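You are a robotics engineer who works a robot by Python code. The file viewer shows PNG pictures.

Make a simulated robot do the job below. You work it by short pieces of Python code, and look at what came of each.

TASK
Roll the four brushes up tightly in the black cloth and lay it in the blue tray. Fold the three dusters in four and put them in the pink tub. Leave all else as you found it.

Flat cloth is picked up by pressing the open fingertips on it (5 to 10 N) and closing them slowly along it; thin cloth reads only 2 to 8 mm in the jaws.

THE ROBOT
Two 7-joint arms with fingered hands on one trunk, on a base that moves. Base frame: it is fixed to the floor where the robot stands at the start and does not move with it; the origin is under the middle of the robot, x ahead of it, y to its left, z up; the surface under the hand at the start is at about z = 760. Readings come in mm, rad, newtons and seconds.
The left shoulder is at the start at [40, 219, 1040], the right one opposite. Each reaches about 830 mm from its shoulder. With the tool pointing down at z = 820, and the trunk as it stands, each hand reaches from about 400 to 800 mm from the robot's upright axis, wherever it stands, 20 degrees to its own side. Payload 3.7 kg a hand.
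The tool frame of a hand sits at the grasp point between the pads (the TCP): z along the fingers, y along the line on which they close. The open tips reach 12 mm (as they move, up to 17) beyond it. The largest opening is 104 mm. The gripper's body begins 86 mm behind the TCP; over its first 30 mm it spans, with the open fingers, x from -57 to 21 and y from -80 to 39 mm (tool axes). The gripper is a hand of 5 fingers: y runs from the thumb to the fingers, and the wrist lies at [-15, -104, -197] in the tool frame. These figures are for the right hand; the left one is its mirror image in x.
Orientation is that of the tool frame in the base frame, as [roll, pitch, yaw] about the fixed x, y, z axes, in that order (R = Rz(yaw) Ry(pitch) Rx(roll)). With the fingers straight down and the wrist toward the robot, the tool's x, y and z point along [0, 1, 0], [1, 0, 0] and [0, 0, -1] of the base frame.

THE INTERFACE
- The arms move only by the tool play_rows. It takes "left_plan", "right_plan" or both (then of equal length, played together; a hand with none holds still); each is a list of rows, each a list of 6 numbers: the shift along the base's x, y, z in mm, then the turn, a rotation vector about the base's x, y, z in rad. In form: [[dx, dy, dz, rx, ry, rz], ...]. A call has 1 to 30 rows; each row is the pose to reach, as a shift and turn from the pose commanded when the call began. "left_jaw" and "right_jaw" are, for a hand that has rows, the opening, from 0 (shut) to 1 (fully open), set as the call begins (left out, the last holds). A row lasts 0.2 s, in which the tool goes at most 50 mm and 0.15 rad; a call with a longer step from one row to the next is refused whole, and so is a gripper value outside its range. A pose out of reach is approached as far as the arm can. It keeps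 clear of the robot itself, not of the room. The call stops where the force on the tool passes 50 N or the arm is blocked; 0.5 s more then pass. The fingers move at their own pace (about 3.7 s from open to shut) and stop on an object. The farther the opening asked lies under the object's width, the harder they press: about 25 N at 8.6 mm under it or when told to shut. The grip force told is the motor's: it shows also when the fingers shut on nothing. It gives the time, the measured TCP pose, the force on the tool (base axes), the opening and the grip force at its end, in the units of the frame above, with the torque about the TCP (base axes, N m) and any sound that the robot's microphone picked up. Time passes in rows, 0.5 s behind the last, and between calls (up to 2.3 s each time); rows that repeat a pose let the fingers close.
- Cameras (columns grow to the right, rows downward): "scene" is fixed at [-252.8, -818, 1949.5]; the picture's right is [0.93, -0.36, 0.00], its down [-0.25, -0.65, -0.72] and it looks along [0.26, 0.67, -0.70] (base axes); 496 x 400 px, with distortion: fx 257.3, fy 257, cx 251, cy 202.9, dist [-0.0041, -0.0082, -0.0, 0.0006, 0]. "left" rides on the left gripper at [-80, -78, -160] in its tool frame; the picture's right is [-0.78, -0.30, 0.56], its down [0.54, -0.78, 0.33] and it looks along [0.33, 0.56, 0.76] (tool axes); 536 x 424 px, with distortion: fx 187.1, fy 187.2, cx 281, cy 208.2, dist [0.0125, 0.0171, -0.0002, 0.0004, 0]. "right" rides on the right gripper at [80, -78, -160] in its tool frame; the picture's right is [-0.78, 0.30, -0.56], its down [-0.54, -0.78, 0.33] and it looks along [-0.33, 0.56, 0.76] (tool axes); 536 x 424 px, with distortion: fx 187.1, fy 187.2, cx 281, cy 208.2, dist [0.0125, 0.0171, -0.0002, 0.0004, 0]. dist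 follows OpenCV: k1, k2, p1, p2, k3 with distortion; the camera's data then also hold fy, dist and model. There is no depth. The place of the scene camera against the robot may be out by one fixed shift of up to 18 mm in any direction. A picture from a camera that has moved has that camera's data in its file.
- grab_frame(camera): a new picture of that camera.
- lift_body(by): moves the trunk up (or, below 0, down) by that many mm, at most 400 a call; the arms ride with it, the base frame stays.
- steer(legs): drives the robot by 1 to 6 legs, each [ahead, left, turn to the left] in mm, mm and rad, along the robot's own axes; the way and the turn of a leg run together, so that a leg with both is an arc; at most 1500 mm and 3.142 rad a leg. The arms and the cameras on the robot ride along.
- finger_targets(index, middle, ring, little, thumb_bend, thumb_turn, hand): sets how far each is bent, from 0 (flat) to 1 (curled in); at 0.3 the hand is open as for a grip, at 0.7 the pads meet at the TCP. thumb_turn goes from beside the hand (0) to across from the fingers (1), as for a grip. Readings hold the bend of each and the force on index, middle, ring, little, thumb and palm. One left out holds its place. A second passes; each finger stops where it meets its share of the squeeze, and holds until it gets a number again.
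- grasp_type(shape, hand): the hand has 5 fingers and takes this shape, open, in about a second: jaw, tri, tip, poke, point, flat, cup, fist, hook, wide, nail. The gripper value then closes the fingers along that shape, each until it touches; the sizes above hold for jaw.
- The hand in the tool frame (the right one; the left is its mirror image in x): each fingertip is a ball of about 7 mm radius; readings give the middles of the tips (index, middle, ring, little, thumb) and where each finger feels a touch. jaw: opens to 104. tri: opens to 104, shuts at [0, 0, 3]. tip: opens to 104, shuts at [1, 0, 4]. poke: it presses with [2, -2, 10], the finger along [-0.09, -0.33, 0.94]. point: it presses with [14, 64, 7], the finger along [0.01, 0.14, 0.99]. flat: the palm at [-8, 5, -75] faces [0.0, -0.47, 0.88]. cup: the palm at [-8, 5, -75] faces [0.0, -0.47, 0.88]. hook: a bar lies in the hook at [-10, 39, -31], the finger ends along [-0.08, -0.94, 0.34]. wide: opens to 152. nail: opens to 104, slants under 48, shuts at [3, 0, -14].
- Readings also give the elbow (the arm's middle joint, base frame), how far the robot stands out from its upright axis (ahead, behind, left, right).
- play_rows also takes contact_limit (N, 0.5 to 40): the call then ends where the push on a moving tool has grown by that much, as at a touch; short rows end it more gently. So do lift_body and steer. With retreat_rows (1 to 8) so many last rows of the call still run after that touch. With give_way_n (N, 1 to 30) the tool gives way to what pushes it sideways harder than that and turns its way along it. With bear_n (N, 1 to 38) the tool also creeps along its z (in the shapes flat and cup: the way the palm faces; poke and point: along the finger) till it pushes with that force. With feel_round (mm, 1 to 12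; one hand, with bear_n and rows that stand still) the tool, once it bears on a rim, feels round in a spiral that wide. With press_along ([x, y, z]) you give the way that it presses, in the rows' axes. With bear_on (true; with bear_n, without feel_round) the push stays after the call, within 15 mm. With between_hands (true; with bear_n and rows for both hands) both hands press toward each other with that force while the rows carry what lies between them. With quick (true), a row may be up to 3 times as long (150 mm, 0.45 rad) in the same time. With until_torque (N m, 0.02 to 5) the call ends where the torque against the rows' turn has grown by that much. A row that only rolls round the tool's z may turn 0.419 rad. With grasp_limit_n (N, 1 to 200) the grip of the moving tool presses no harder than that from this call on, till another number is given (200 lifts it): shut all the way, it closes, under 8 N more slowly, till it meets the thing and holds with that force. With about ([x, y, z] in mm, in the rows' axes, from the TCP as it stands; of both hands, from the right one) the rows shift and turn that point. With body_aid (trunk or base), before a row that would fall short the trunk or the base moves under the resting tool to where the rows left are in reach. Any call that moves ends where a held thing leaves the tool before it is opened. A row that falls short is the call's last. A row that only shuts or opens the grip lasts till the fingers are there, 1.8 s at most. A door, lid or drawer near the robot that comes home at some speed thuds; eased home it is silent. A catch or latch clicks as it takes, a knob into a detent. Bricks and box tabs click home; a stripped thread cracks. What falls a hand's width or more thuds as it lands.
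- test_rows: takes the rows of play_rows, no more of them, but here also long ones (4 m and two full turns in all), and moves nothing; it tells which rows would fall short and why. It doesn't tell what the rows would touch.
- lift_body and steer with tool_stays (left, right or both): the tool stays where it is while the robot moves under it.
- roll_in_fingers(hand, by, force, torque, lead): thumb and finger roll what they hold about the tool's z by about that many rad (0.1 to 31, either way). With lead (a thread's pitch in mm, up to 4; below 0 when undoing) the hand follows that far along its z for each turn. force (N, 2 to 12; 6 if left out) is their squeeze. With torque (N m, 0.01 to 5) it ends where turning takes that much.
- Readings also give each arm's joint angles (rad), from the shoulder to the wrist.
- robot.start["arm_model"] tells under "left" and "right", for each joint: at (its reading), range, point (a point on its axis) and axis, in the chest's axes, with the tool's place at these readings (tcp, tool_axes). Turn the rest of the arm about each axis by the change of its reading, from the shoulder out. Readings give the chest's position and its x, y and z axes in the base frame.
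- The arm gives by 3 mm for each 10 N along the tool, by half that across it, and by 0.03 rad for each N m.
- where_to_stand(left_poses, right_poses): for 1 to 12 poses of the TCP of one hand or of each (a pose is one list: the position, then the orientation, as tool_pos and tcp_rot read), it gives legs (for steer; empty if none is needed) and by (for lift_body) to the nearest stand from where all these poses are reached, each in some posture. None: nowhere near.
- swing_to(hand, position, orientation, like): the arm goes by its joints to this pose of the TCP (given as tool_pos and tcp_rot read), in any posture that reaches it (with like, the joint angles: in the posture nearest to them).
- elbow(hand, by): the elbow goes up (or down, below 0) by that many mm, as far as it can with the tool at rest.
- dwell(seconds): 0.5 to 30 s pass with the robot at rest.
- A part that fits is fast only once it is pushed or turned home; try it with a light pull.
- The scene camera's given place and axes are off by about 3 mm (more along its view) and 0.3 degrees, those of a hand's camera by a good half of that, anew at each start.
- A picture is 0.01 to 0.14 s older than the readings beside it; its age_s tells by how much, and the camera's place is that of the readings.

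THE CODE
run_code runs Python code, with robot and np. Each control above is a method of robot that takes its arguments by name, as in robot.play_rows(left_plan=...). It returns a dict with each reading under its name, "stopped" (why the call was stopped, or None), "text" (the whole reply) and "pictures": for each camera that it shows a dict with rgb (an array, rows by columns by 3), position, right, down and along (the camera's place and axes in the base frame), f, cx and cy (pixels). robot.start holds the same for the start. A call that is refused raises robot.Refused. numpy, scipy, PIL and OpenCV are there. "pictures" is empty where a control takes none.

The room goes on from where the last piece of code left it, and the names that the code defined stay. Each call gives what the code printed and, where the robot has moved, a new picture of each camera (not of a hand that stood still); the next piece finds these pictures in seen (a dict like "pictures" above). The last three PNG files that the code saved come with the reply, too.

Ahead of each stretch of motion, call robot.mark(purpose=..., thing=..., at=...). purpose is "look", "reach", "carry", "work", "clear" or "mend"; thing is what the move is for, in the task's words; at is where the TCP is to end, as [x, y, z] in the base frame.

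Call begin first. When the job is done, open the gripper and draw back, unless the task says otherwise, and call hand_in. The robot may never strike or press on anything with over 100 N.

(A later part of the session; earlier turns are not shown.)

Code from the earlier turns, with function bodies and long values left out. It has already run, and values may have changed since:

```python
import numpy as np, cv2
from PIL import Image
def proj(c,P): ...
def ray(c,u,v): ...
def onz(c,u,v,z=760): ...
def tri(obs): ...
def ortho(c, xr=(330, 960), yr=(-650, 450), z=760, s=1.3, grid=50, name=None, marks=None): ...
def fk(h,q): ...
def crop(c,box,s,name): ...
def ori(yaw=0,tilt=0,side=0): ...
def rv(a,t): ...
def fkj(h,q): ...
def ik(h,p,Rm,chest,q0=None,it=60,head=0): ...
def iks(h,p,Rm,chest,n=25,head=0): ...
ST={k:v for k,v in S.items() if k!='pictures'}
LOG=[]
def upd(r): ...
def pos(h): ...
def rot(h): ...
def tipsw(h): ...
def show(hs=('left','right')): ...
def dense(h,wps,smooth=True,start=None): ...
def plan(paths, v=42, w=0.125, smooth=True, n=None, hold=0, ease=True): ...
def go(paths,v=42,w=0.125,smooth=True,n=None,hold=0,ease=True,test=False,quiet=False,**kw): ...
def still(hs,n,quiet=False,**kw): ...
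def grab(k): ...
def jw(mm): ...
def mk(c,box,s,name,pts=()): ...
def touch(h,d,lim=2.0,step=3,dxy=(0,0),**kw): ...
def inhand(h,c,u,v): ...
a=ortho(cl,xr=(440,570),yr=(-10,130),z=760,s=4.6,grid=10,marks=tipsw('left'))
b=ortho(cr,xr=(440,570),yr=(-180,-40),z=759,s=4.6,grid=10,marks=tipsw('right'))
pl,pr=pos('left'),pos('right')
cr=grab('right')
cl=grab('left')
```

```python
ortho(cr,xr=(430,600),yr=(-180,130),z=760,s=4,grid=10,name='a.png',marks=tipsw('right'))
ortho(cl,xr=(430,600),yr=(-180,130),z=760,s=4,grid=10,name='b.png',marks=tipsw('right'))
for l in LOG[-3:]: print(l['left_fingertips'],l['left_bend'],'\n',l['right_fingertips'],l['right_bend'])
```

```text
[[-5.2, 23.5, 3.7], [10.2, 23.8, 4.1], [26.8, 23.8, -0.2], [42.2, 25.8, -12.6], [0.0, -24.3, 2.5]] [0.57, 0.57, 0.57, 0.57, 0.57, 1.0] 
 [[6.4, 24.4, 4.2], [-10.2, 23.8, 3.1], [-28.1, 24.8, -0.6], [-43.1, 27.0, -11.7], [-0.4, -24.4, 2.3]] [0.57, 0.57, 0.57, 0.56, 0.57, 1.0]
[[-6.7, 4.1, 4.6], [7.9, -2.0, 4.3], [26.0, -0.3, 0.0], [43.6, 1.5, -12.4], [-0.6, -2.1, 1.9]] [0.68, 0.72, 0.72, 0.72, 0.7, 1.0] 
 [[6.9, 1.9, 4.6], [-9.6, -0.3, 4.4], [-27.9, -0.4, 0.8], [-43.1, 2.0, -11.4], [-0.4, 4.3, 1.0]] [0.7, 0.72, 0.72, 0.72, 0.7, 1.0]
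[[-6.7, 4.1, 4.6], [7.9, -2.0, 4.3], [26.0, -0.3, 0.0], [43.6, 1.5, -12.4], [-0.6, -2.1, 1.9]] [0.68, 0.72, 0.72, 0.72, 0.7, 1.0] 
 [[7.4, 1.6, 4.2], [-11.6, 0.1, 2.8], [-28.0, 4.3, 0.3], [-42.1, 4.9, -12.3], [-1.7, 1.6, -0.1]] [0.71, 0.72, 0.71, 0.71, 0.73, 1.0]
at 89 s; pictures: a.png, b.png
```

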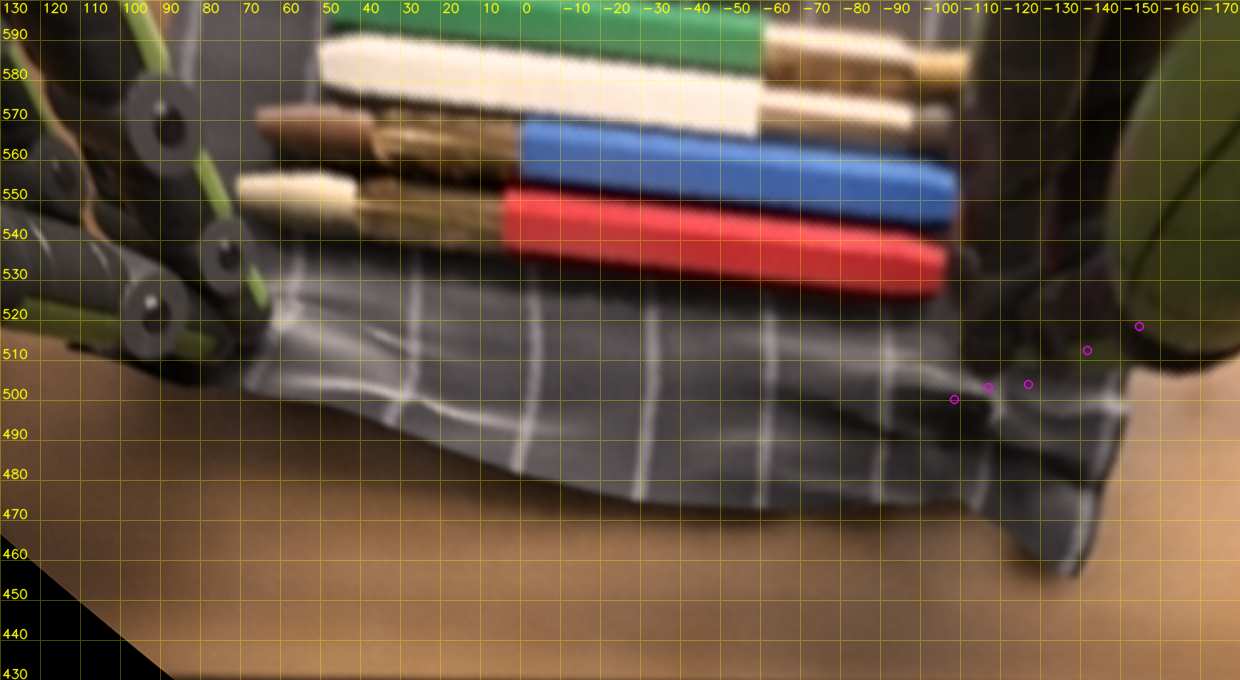

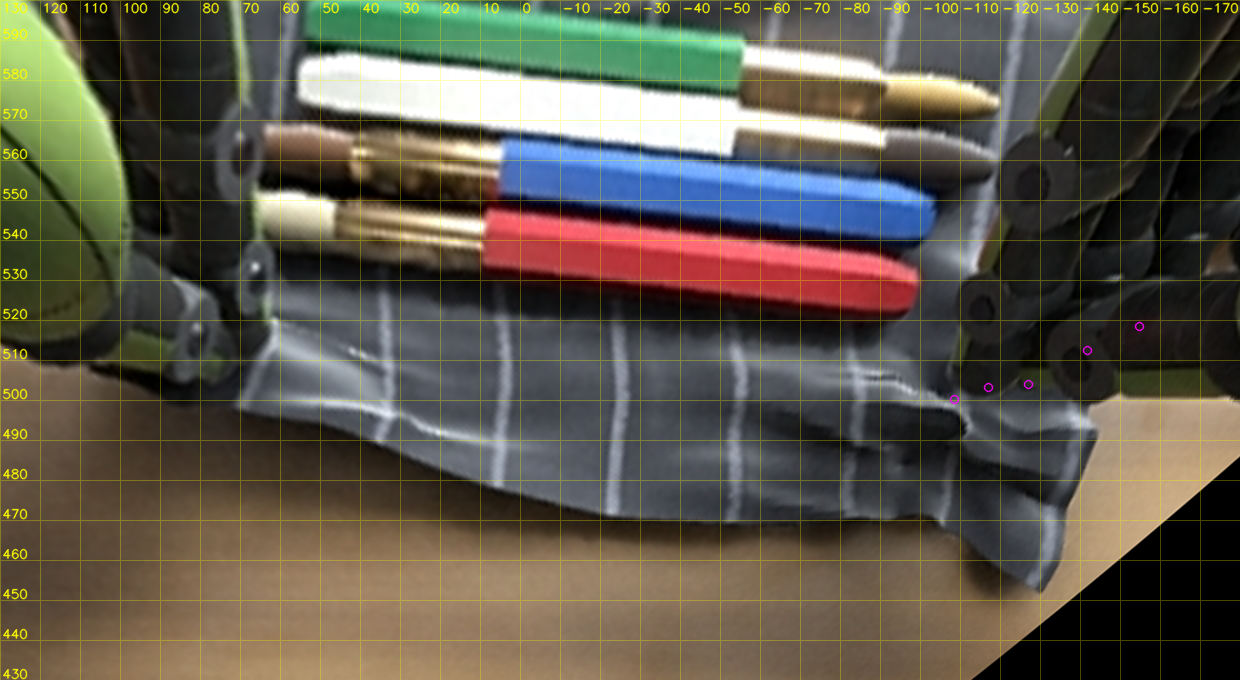

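```python
robot.mark(purpose='mend',thing='near edge of the black cloth',at=[490,-120,770])
r=go({'right':[([492,-120,790],ori(15,2)),([490,-120,786],ori(15,-.5))]},n=6,right_jaw=jw(37),quiet=True)
r=go({'right':[([490,-120,772],None)]},v=8,quiet=True)
still(('right',),5,bear_n=7)
r=still(('right',),10,bear_n=7,right_jaw=0,grasp_limit_n=12)
print(ST['right_fingertips'],ST['right_bend'])
cr=grab('right');cl=grab('left')
mk(cl,(330,40,530,200),6,'c.png');mk(cr,(160,150,360,330),5,'d.png')
```

```text
t 93.0 stopped: None | base [121.0, -0.7, -0.001] chest z 1150.0
  right [ 490.3 -119.6  769.7] side/tilt/yaw [-0.1 -0.6 15.2] F [-0.8, -0.6, 6.9] w 36.7 gf 0.1 ff [0.1, 0.1, 0.1, 0.0, 1.6, 0.0]
     q [0.784, 0.855, -1.45, 2.257, 0.255, -1.265, 1.237] tips [[513.0, -107.0, 766.0], [519.0, -124.0, 766.0], [522.0, -139.0, 770.0], [465.0, -128.0, 767.0]]
  > right joints allow a turn about the tool's z of: [0.873, -4.363]
t 96.8 stopped: None | base [121.0, -0.7, -0.001] chest z 1150.0
  right [ 490.1 -119.1  770. ] side/tilt/yaw [-0.1 -0.8 15.2] F [-1.5, -0.3, 6.9] w 0.0 gf 12.5 ff [0.0, 0.0, 0.0, 0.1, 3.3, 0.0]
     q [0.784, 0.853, -1.45, 2.258, 0.251, -1.265, 1.237] tips [[489.0, -111.0, 766.0], [495.0, -130.0, 767.0], [497.0, -145.0, 770.0], [481.0, -122.0, 767.0]]
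  > right joints allow a turn about the tool's z of: [0.873, -4.363]
[[7.8, 1.0, 4.4], [-12.2, 1.7, 2.9], [-26.9, -0.4, 0.5], [-42.1, 2.2, -12.3], [-0.9, -9.4, 2.4]] [0.7, 0.71, 0.72, 0.72, 0.7, 1.0]
at 97 s; pictures: scene, right, c.png, d.png
```

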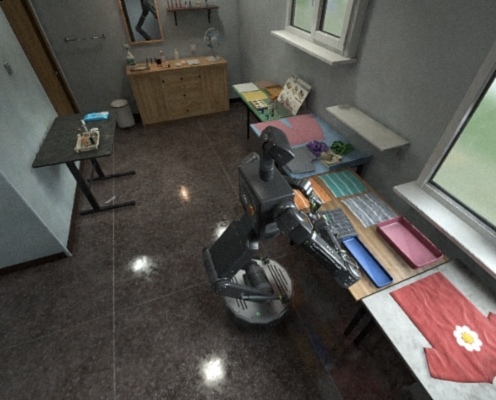

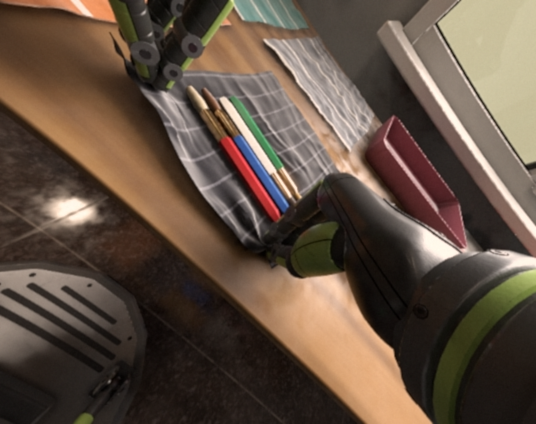

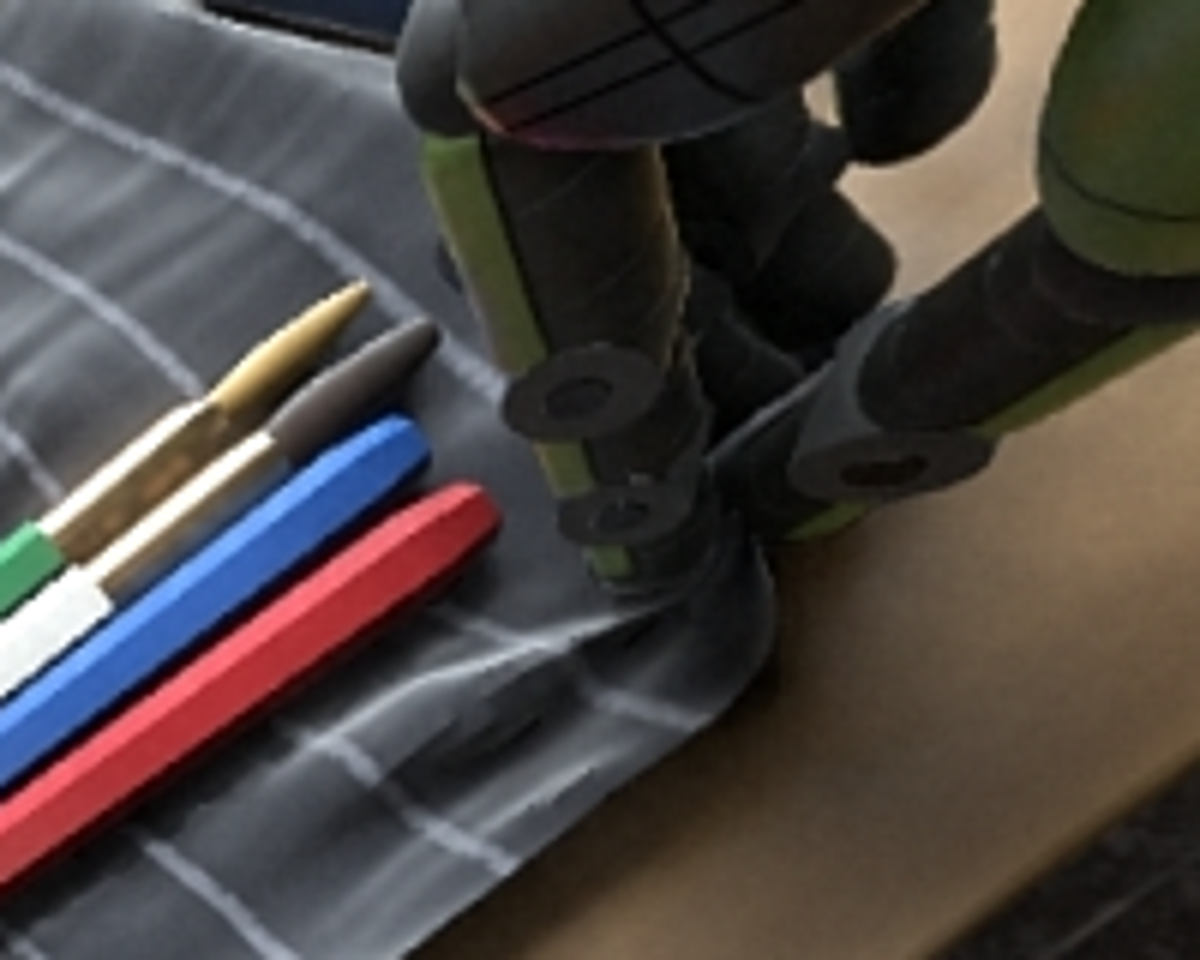

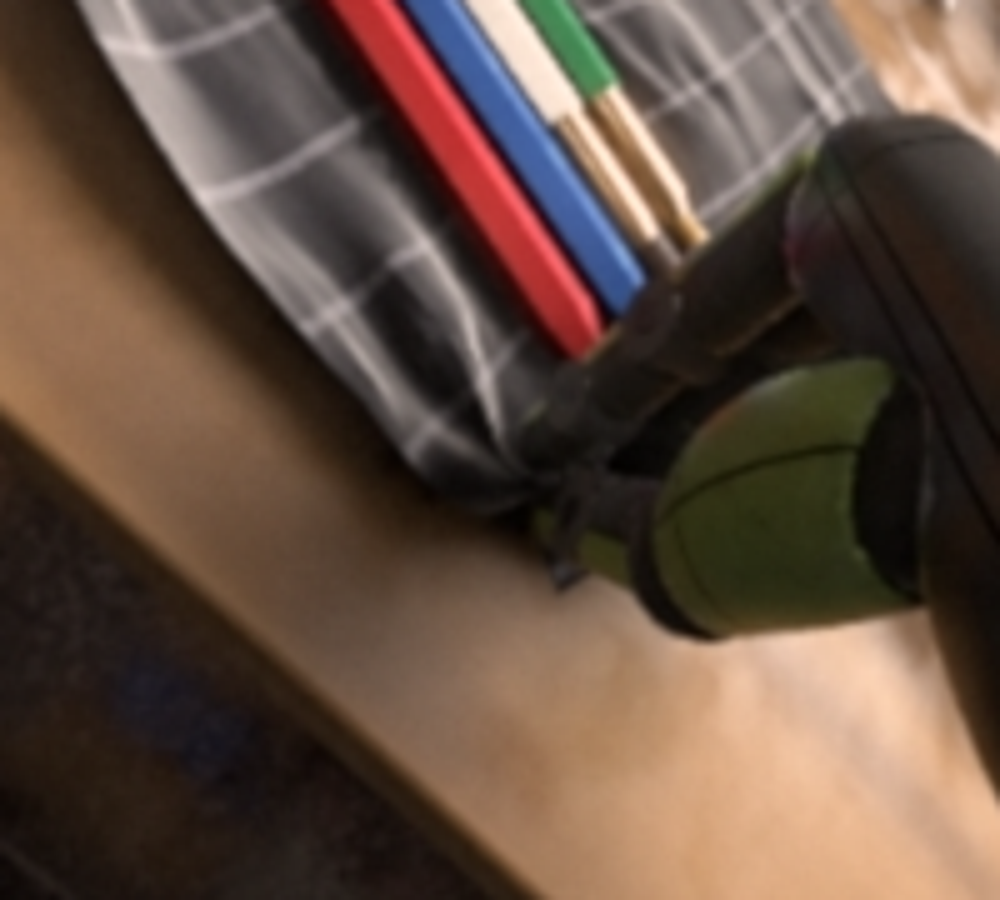

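```python
robot.mark(purpose='work',thing='black cloth: fold the near edge over the brushes',at=[585,-120,790])
pr=pos('right')
r=go({'right':[(pr+[1,0,11],None),([500,-120,796],ori(15,8))]},v=9,w=.05)
print(ST['right_fingertips'],ST['right_bend'])
cr=grab('right');cl=grab('left')
mk(cl,(200,40,530,330),4,'c.png');mk(cr,(70,40,400,330),4,'d.png')
```

```text
t 98.3 stopped: None | base [121.0, -0.7, -0.001] chest z 1149.9
  right [ 499.6 -121.1  792.9] side/tilt/yaw [-0.1  8.1 15.1] F [-0.1, 0.8, 0.1] w 0.0 gf 12.1 ff [0.1, 0.1, 0.1, 0.0, 0.0, 0.0]
     q [0.904, 0.815, -1.388, 2.211, 0.571, -1.356, 1.133] tips [[498.0, -113.0, 788.0], [504.0, -132.0, 789.0], [507.0, -148.0, 793.0], [491.0, -124.0, 792.0]]
  > right joints allow a turn about the tool's z of: [1.745, -4.014]
[[7.8, 1.0, 4.4], [-11.9, 1.8, 3.9], [-27.9, -0.3, 0.5], [-42.1, 2.2, -12.3], [-0.9, -9.4, 2.4]] [0.7, 0.71, 0.72, 0.72, 0.7, 1.0]
at 98 s; pictures: scene, right, c.png, d.png
```

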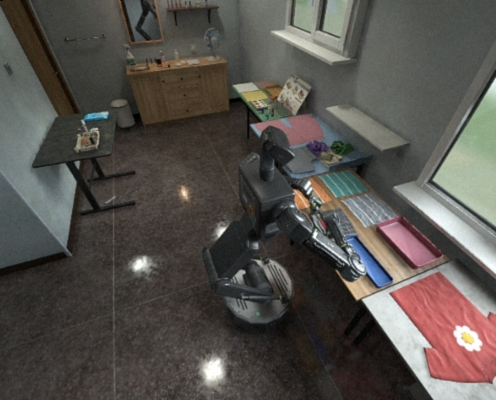

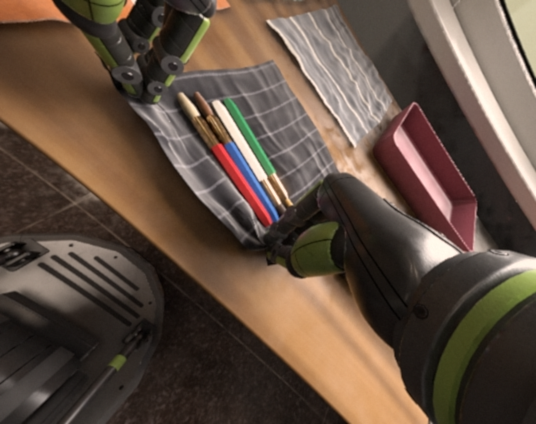

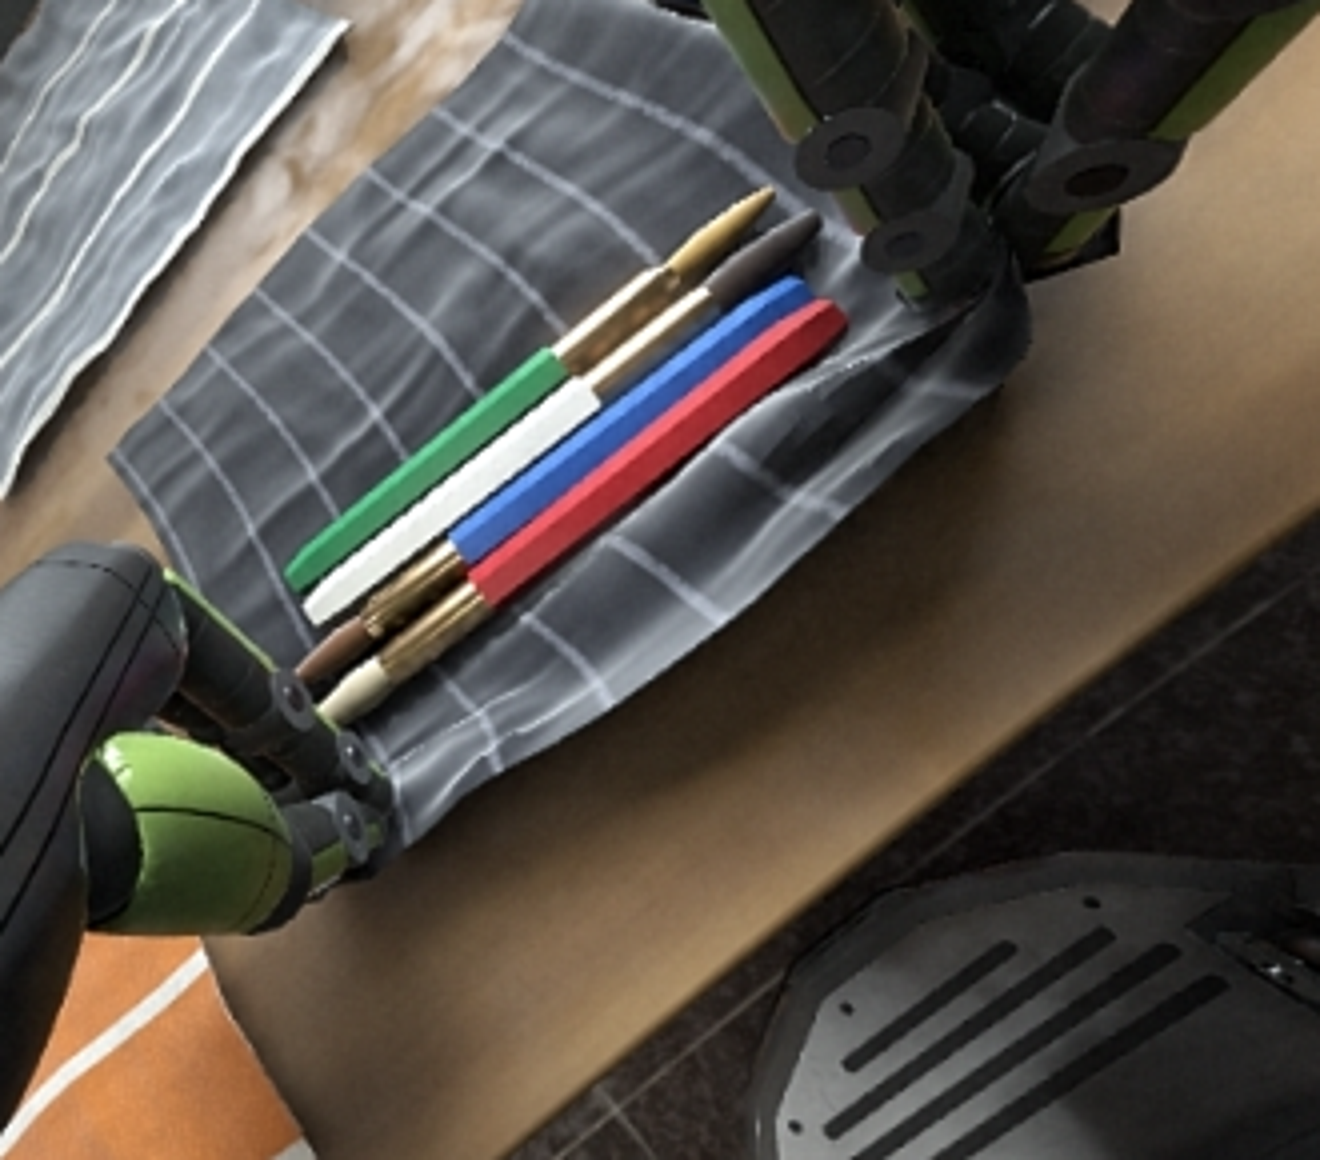

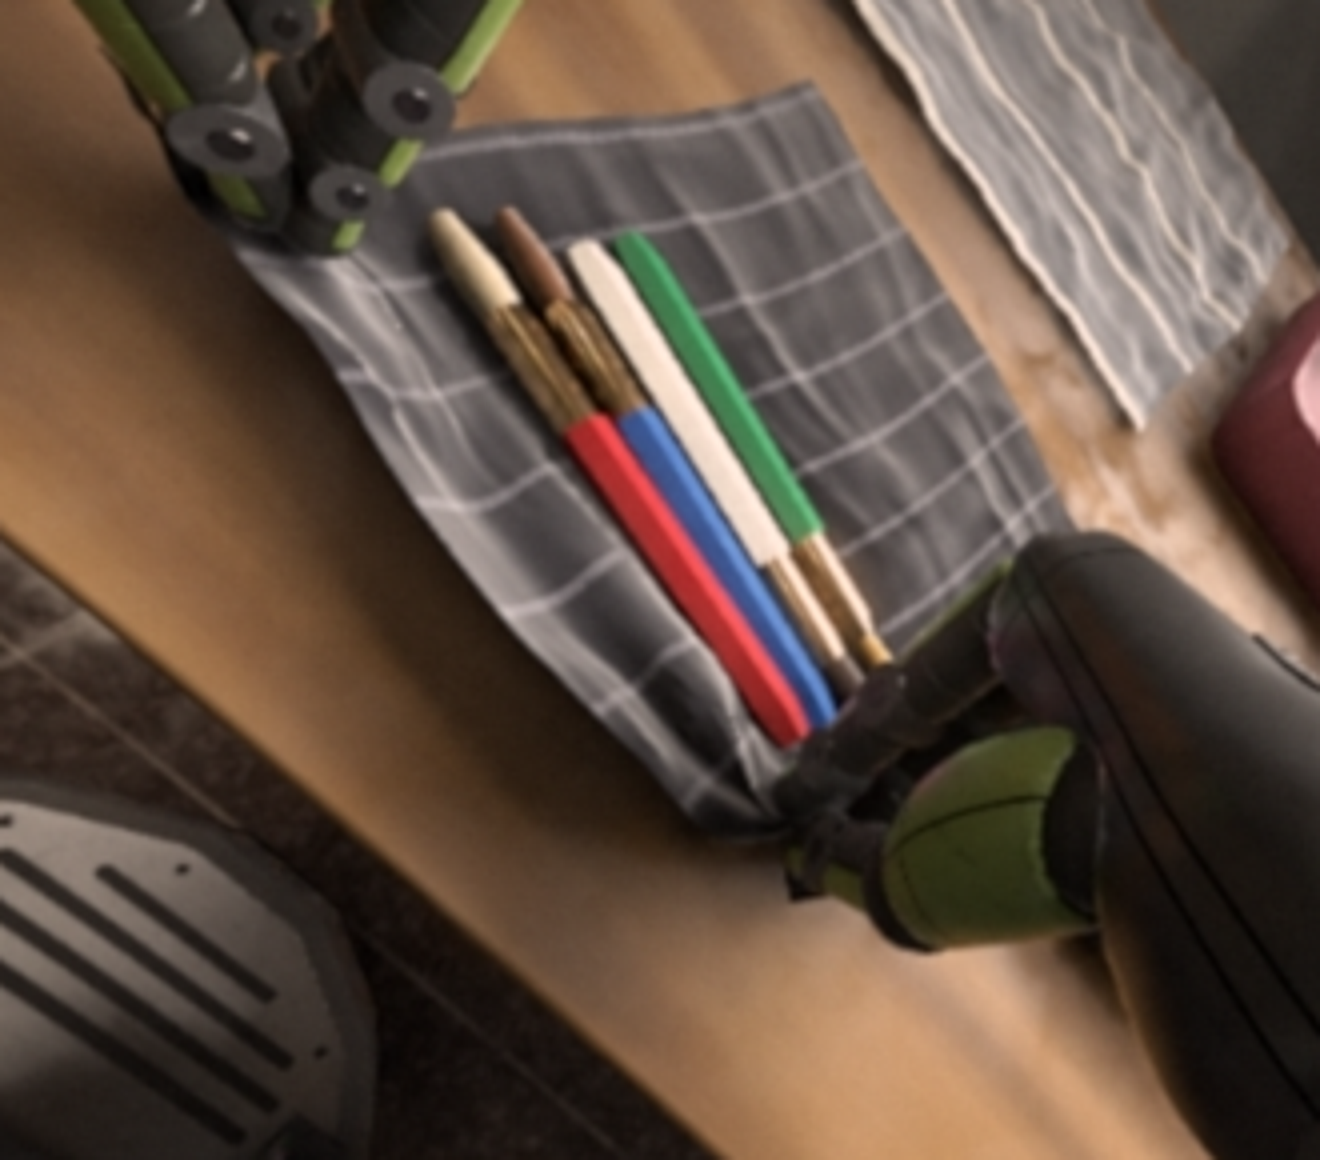

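```python
r=go({'left':[([522,68,809],ori(-15,20)),([552,68,814],ori(-13,34))],'right':[([515,-121,808],ori(15,20)),([545,-121,812],ori(13,34))]},v=10,w=.07)
cr=grab('right');cl=grab('left')
mk(cl,(200,40,530,330),4,'c.png');mk(cr,(70,40,400,330),4,'d.png')
```

```text
t 100.5 stopped: None | base [121.0, -0.7, -0.001] chest z 1149.2
  left [552.   68.4 814.4] side/tilt/yaw [ -0.2  34.3 -13. ] F [-0.1, -0.2, 0.6] w 0.0 gf 25.3 ff [0.1, 0.0, 0.0, 0.0, 0.0, 0.0]
     q [0.881, 0.328, -0.972, 1.614, 0.873, -1.829, 0.747] tips [[551.0, 62.0, 808.0], [550.0, 77.0, 812.0], [558.0, 94.0, 814.0], [549.0, 68.0, 814.0]]
  right [ 545.2 -120.3  811.8] side/tilt/yaw [-0.2 33.9 12.8] F [-0.1, 0.6, 0.1] w 0.0 gf 11.5 ff [0.0, 0.0, 0.0, 0.1, 0.0, 0.1]
     q [1.101, 0.579, -1.309, 1.712, 1.14, -1.581, 0.843] tips [[542.0, -112.0, 808.0], [546.0, -132.0, 807.0], [551.0, -148.0, 812.0], [536.0, -123.0, 815.0]]
  > left joints allow a turn about the tool's z of: [1.92, -1.92]
  > right joints allow a turn about the tool's z of: [2.094, -2.094]
at 101 s; pictures: scene, right, left, c.png, d.png
```

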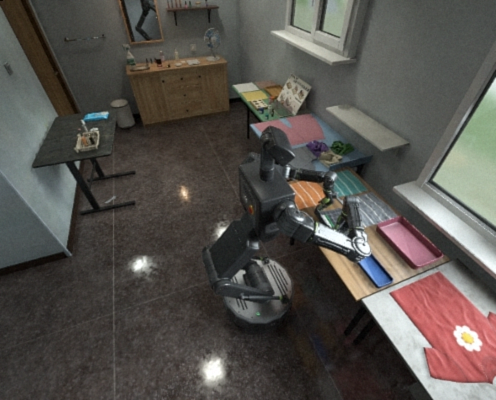

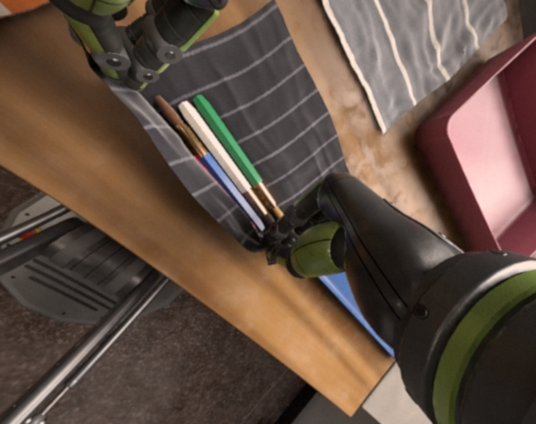

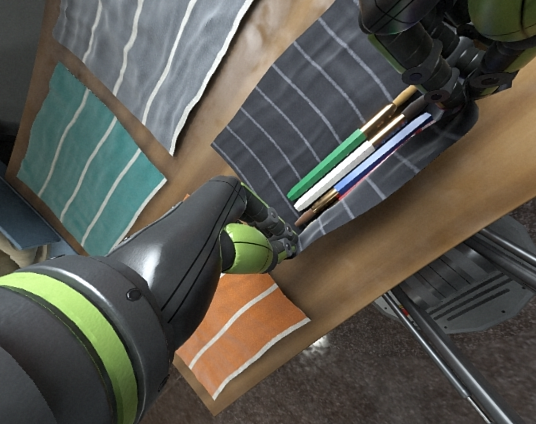

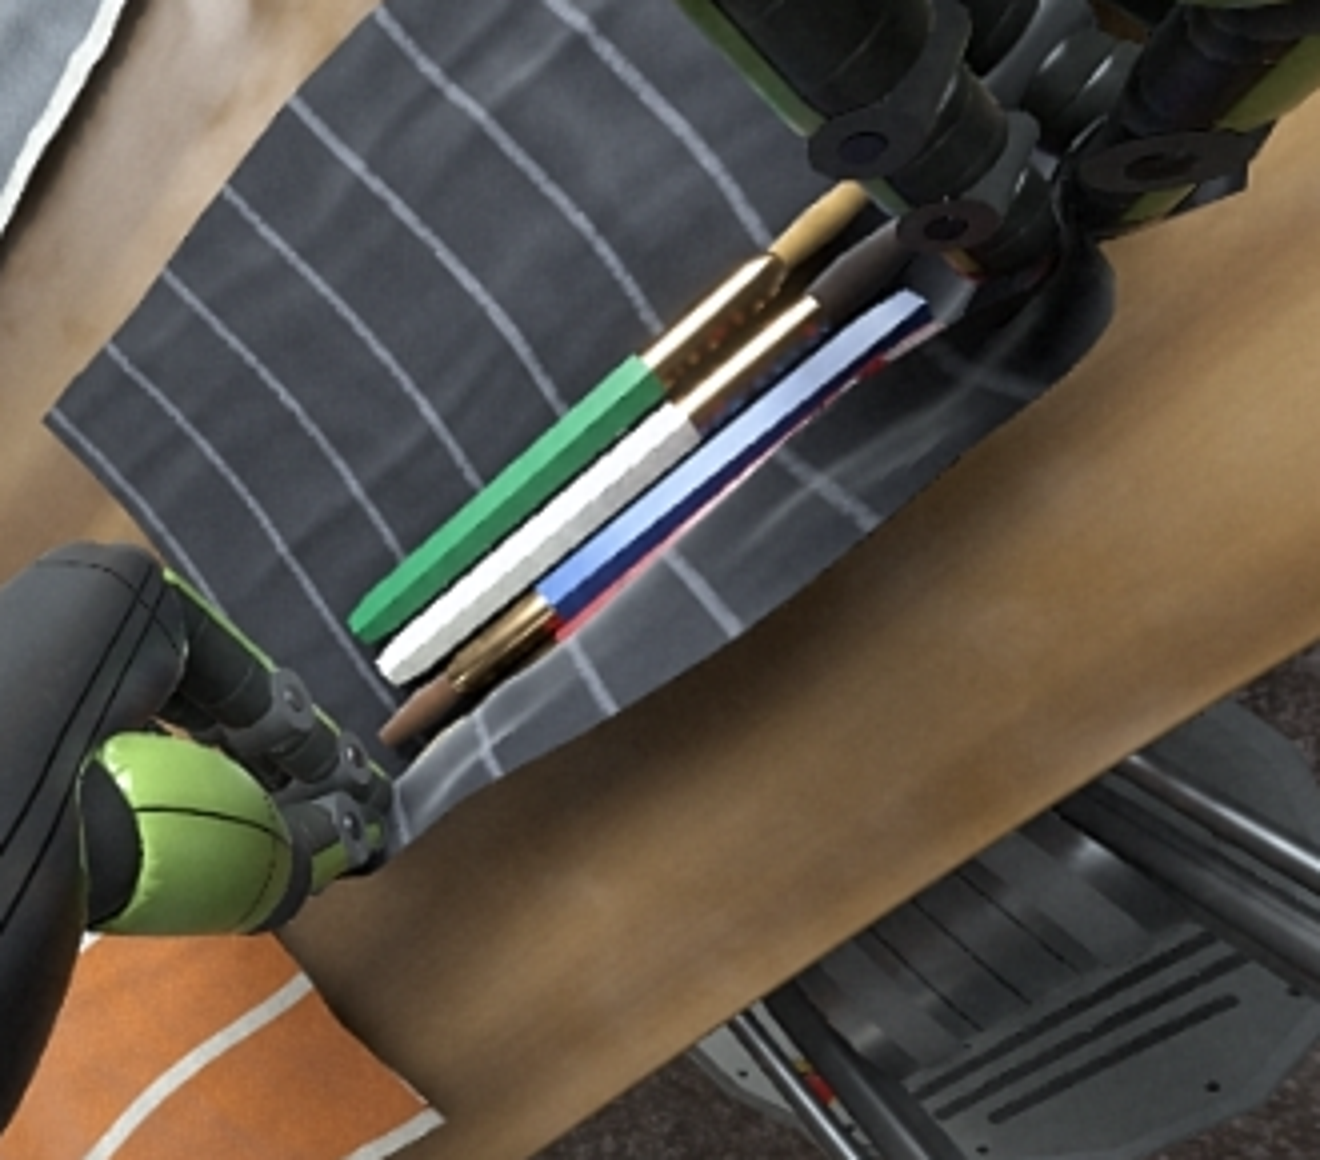

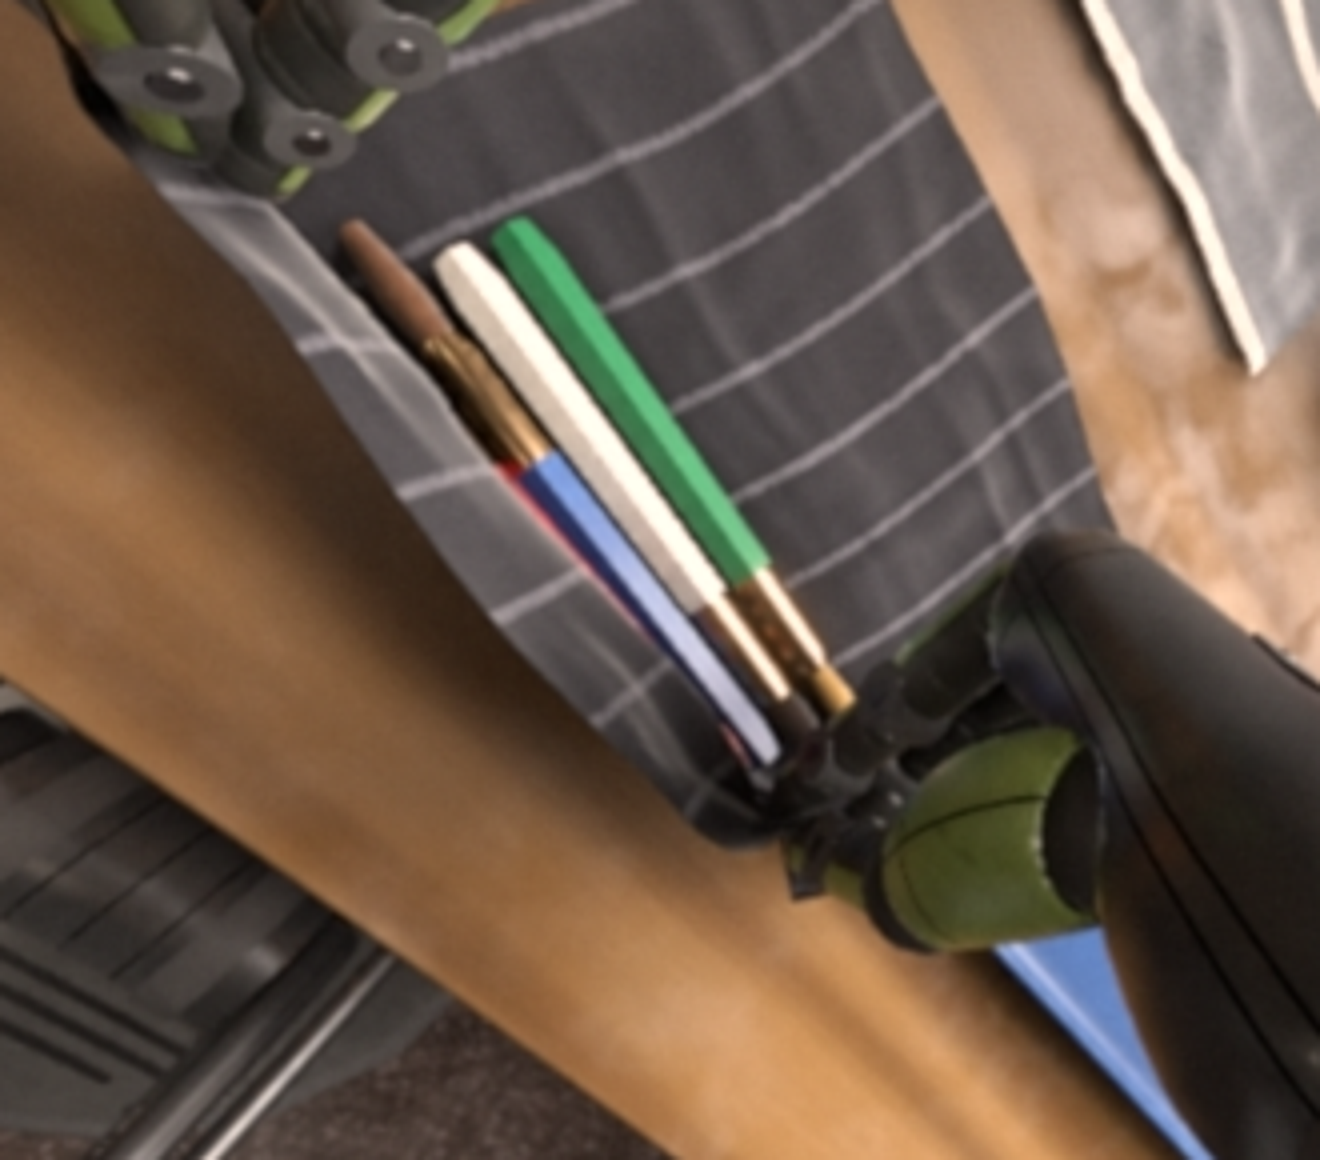

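```python
def px(u,v,off,s): return (u/s+off[0]-.5,v/s+off[1]-.5)
def tr(a,b,name='',oa=(200,40),ob=(70,40),s=4):
    p,e=tri([(cl,*px(*a,oa,s)),(cr,*px(*b,ob,s))]);print(name,p.round(0),round(e[0],1));return p
tr((365,628),(512,228),'green end');tr((648,372),(748,577),'green junc');tr((390,668),(452,252),'white end');tr((683,415),(708,603),'white junc')
tr((548,603),(538,462),'blue junc');tr((920,305),(765,762),'blue end');tr((560,632),(505,468),'red junc')
tr((615,712),(400,498),'edge');tr((738,637),(495,622),'edge');tr((875,530),(597,724),'edge');tr((230,187),(1035,290),'far edge')
ortho(cl,xr=(470,770),yr=(-180,130),z=760,s=3.5,grid=10,name='b.png');
```

```text
green end [589.  41. 754.] 3.7
green junc [581. -78. 697.] 2.5
white end [575.  49. 742.] 3.1
white junc [562. -74. 702.] 2.7
blue junc [552.  -1. 726.] 3.7
blue end [ 536. -129.  718.] 3.2
red junc [543.   2. 738.] 3.9
edge [522.   4. 785.] 3.5
edge [516. -29. 784.] 4.0
edge [516. -63. 794.] 4.3
far edge [ 432.   -9. 1177.] 9.1
at 101 s; pictures: b.png
```

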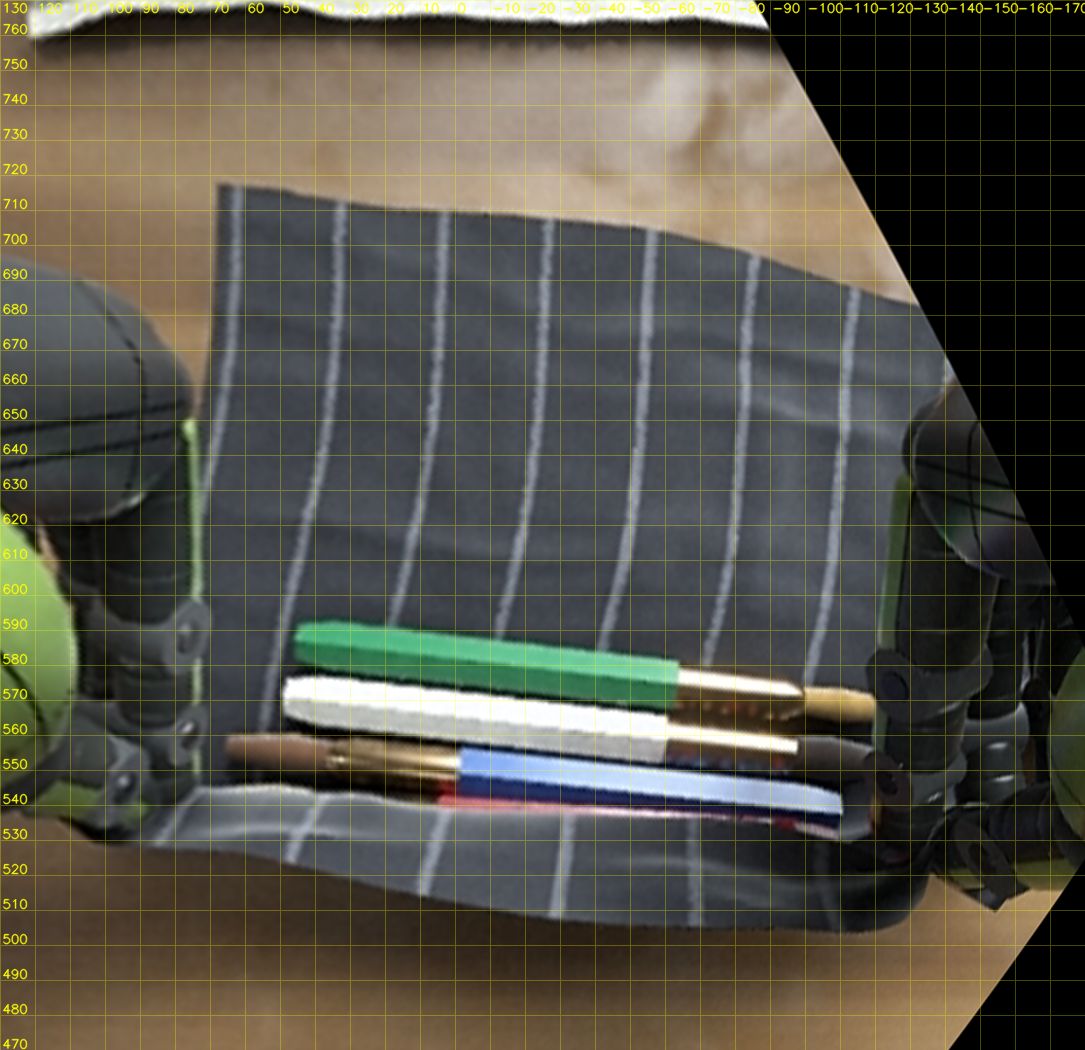

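```python
r=go({'left':[([578,71,810],ori(-14,42)),([598,73,799],ori(-15,46))],'right':[([572,-118,810],ori(13,42)),([592,-116,799],ori(11,46))]},v=8,w=.07,contact_limit=4)
cr=grab('right');cl=grab('left')
mk(cl,(200,40,530,330),4,'c.png');mk(cr,(70,40,400,330),4,'d.png')
```

```text
t 103.2 stopped: None | base [121.0, -0.7, -0.001] chest z 1149.8
  left [598.6  72.4 798.3] side/tilt/yaw [  0.3  45.9 -14.8] F [-0.4, -0.4, 0.6] w 0.0 gf 25.4 ff [0.1, 0.0, 0.1, 0.0, 0.0, 0.0]
     q [1.08, 0.192, -1.131, 1.093, 1.065, -1.754, 0.524] tips [[596.0, 66.0, 792.0], [596.0, 81.0, 797.0], [605.0, 98.0, 799.0], [596.0, 73.0, 798.0]]
  right [ 592.4 -115.8  799.1] side/tilt/yaw [-0.1 46.1 10.9] F [-0.2, 0.3, 0.3] w 0.0 gf 11.9 ff [0.1, 0.1, 0.0, 0.1, 0.1, 0.0]
     q [1.169, 0.365, -1.332, 1.204, 1.279, -1.646, 0.614] tips [[589.0, -108.0, 796.0], [592.0, -128.0, 795.0], [597.0, -143.0, 799.0], [586.0, -119.0, 804.0]]
  > left joints allow a turn about the tool's z of: [1.047, -1.047]
  > right joints allow a turn about the tool's z of: [1.047, -1.222]
at 103 s; pictures: scene, right, left, c.png, d.png
```

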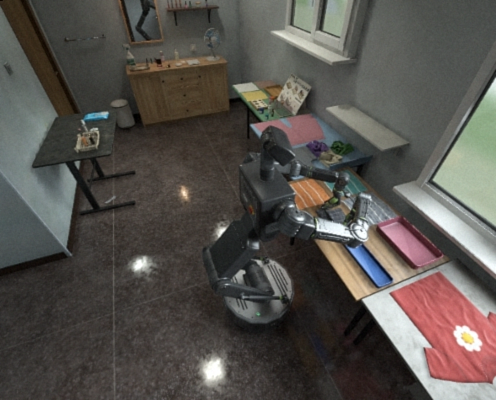

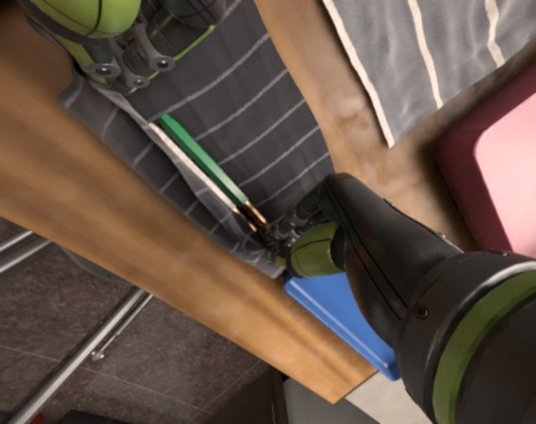

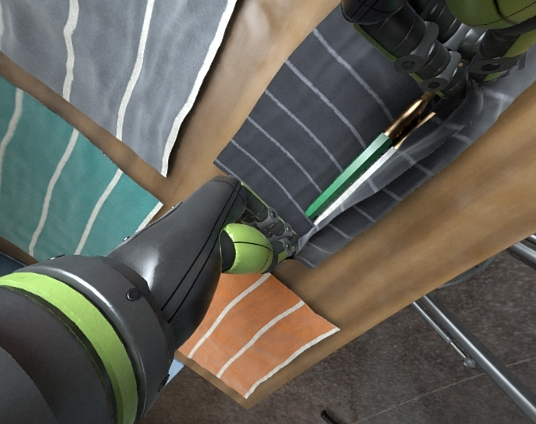

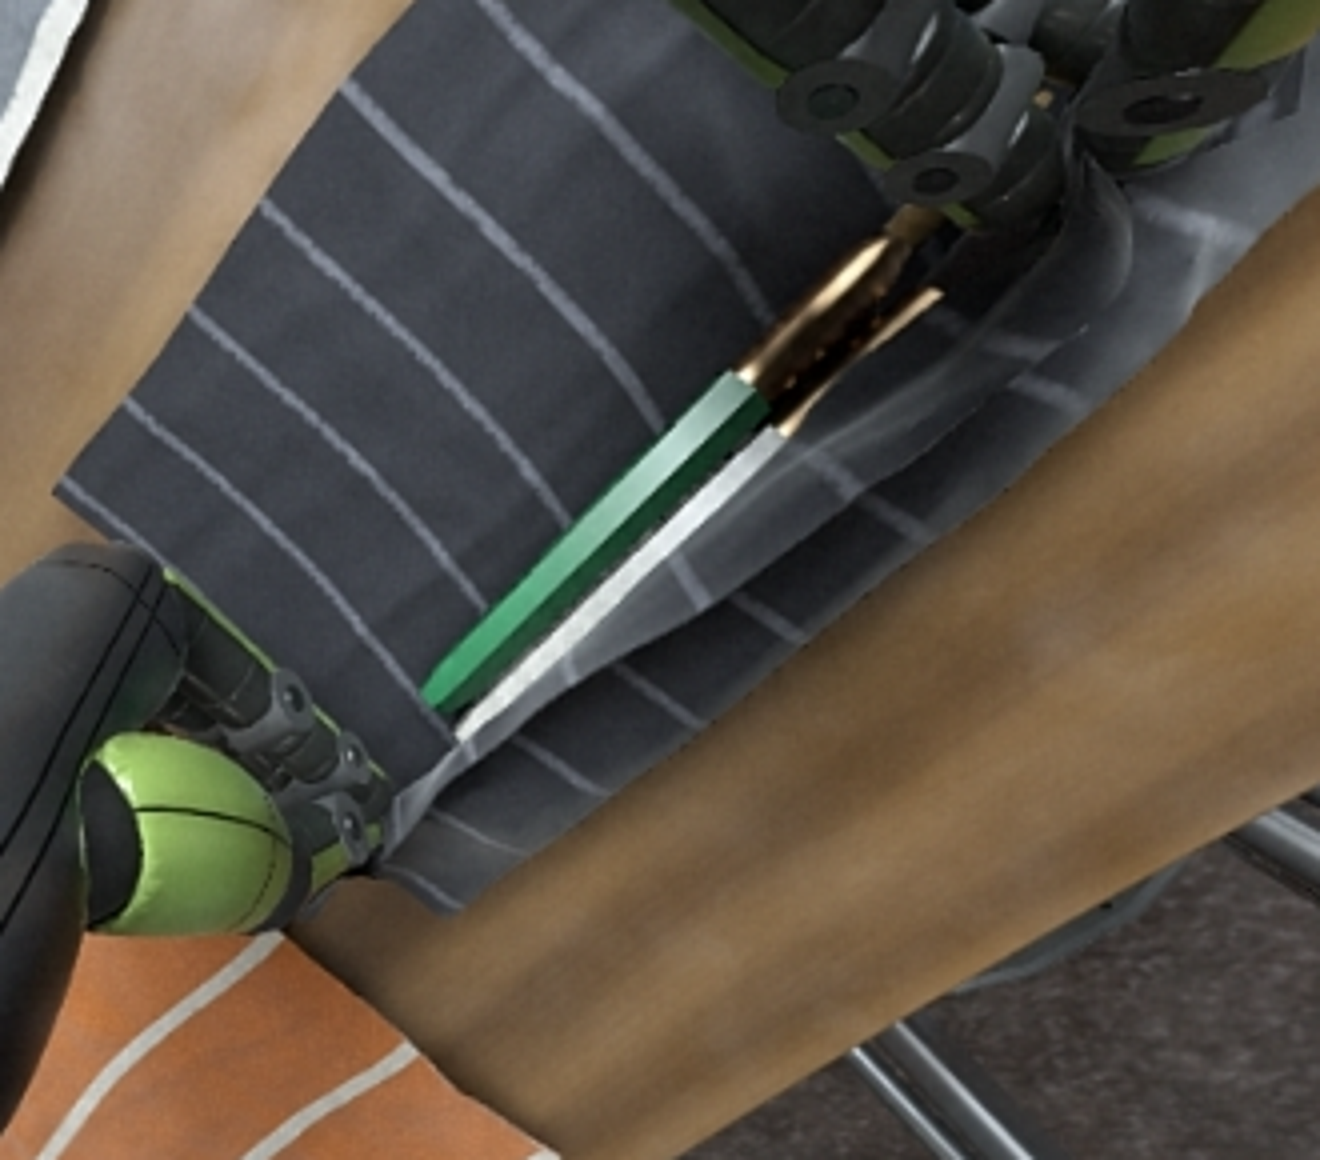

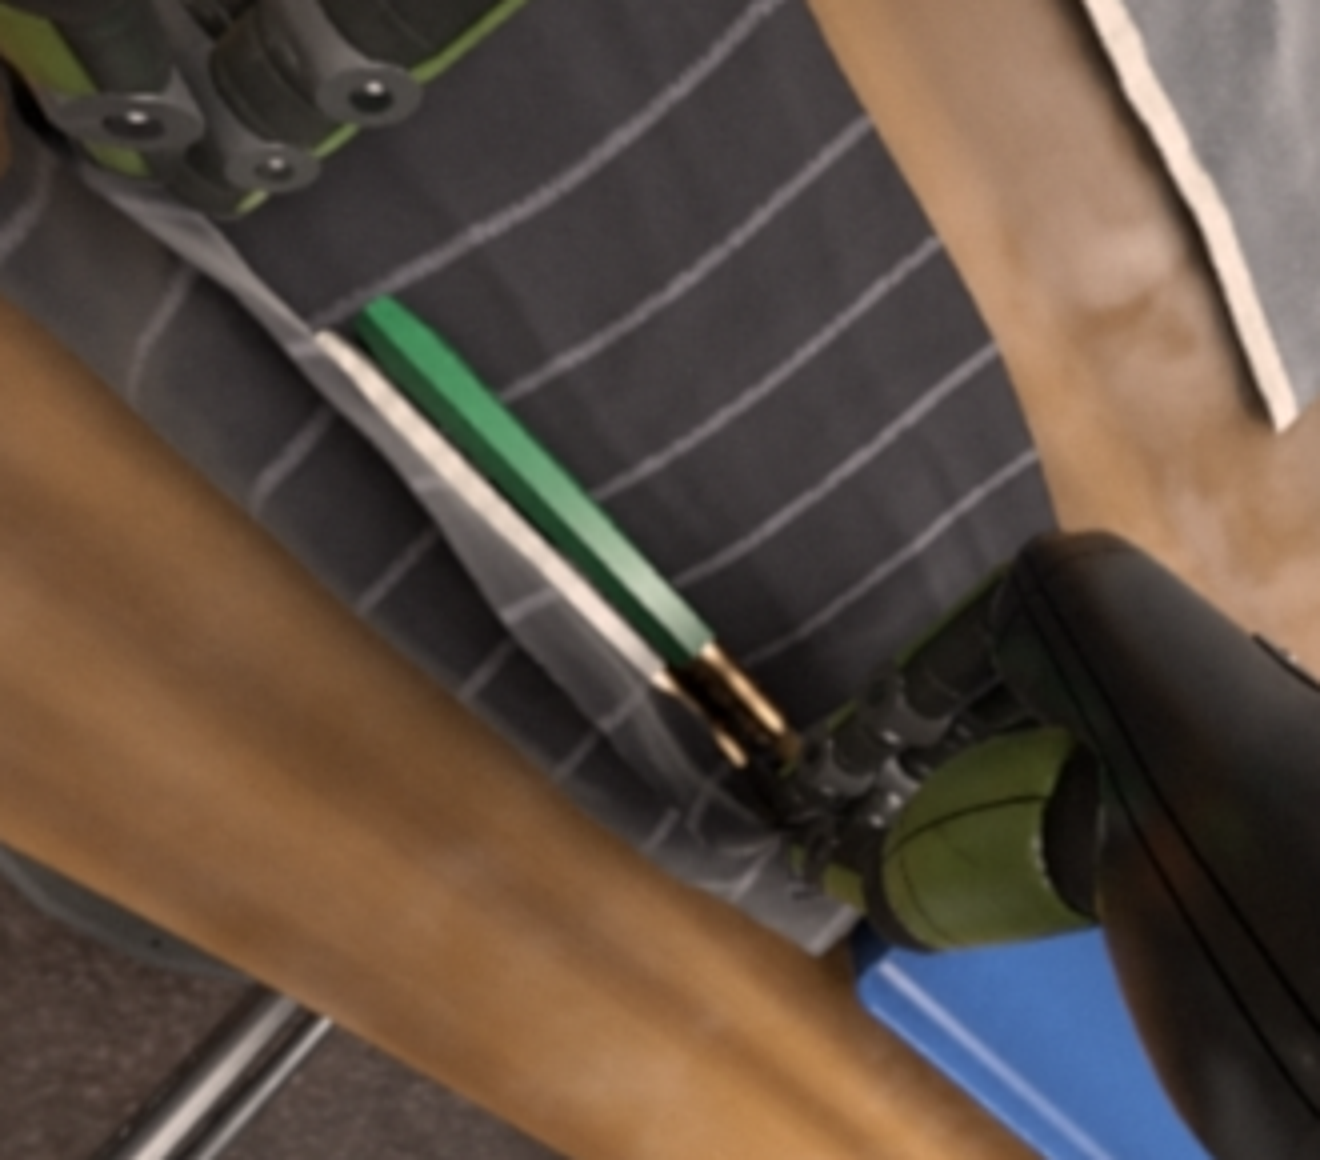

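```python
ortho(cl,xr=(500,770),yr=(-200,130),z=763,s=3.5,grid=10,name='a.png',marks=list(tipsw('left'))+list(tipsw('right')))
ortho(cr,xr=(500,770),yr=(-200,130),z=762,s=3.5,grid=10,name='b.png');print(cl['position'],cr['position'])
```

```text
[636.9 -21.1 965. ] [637.4 -26.  966.3]
at 103 s; pictures: a.png, b.png
```

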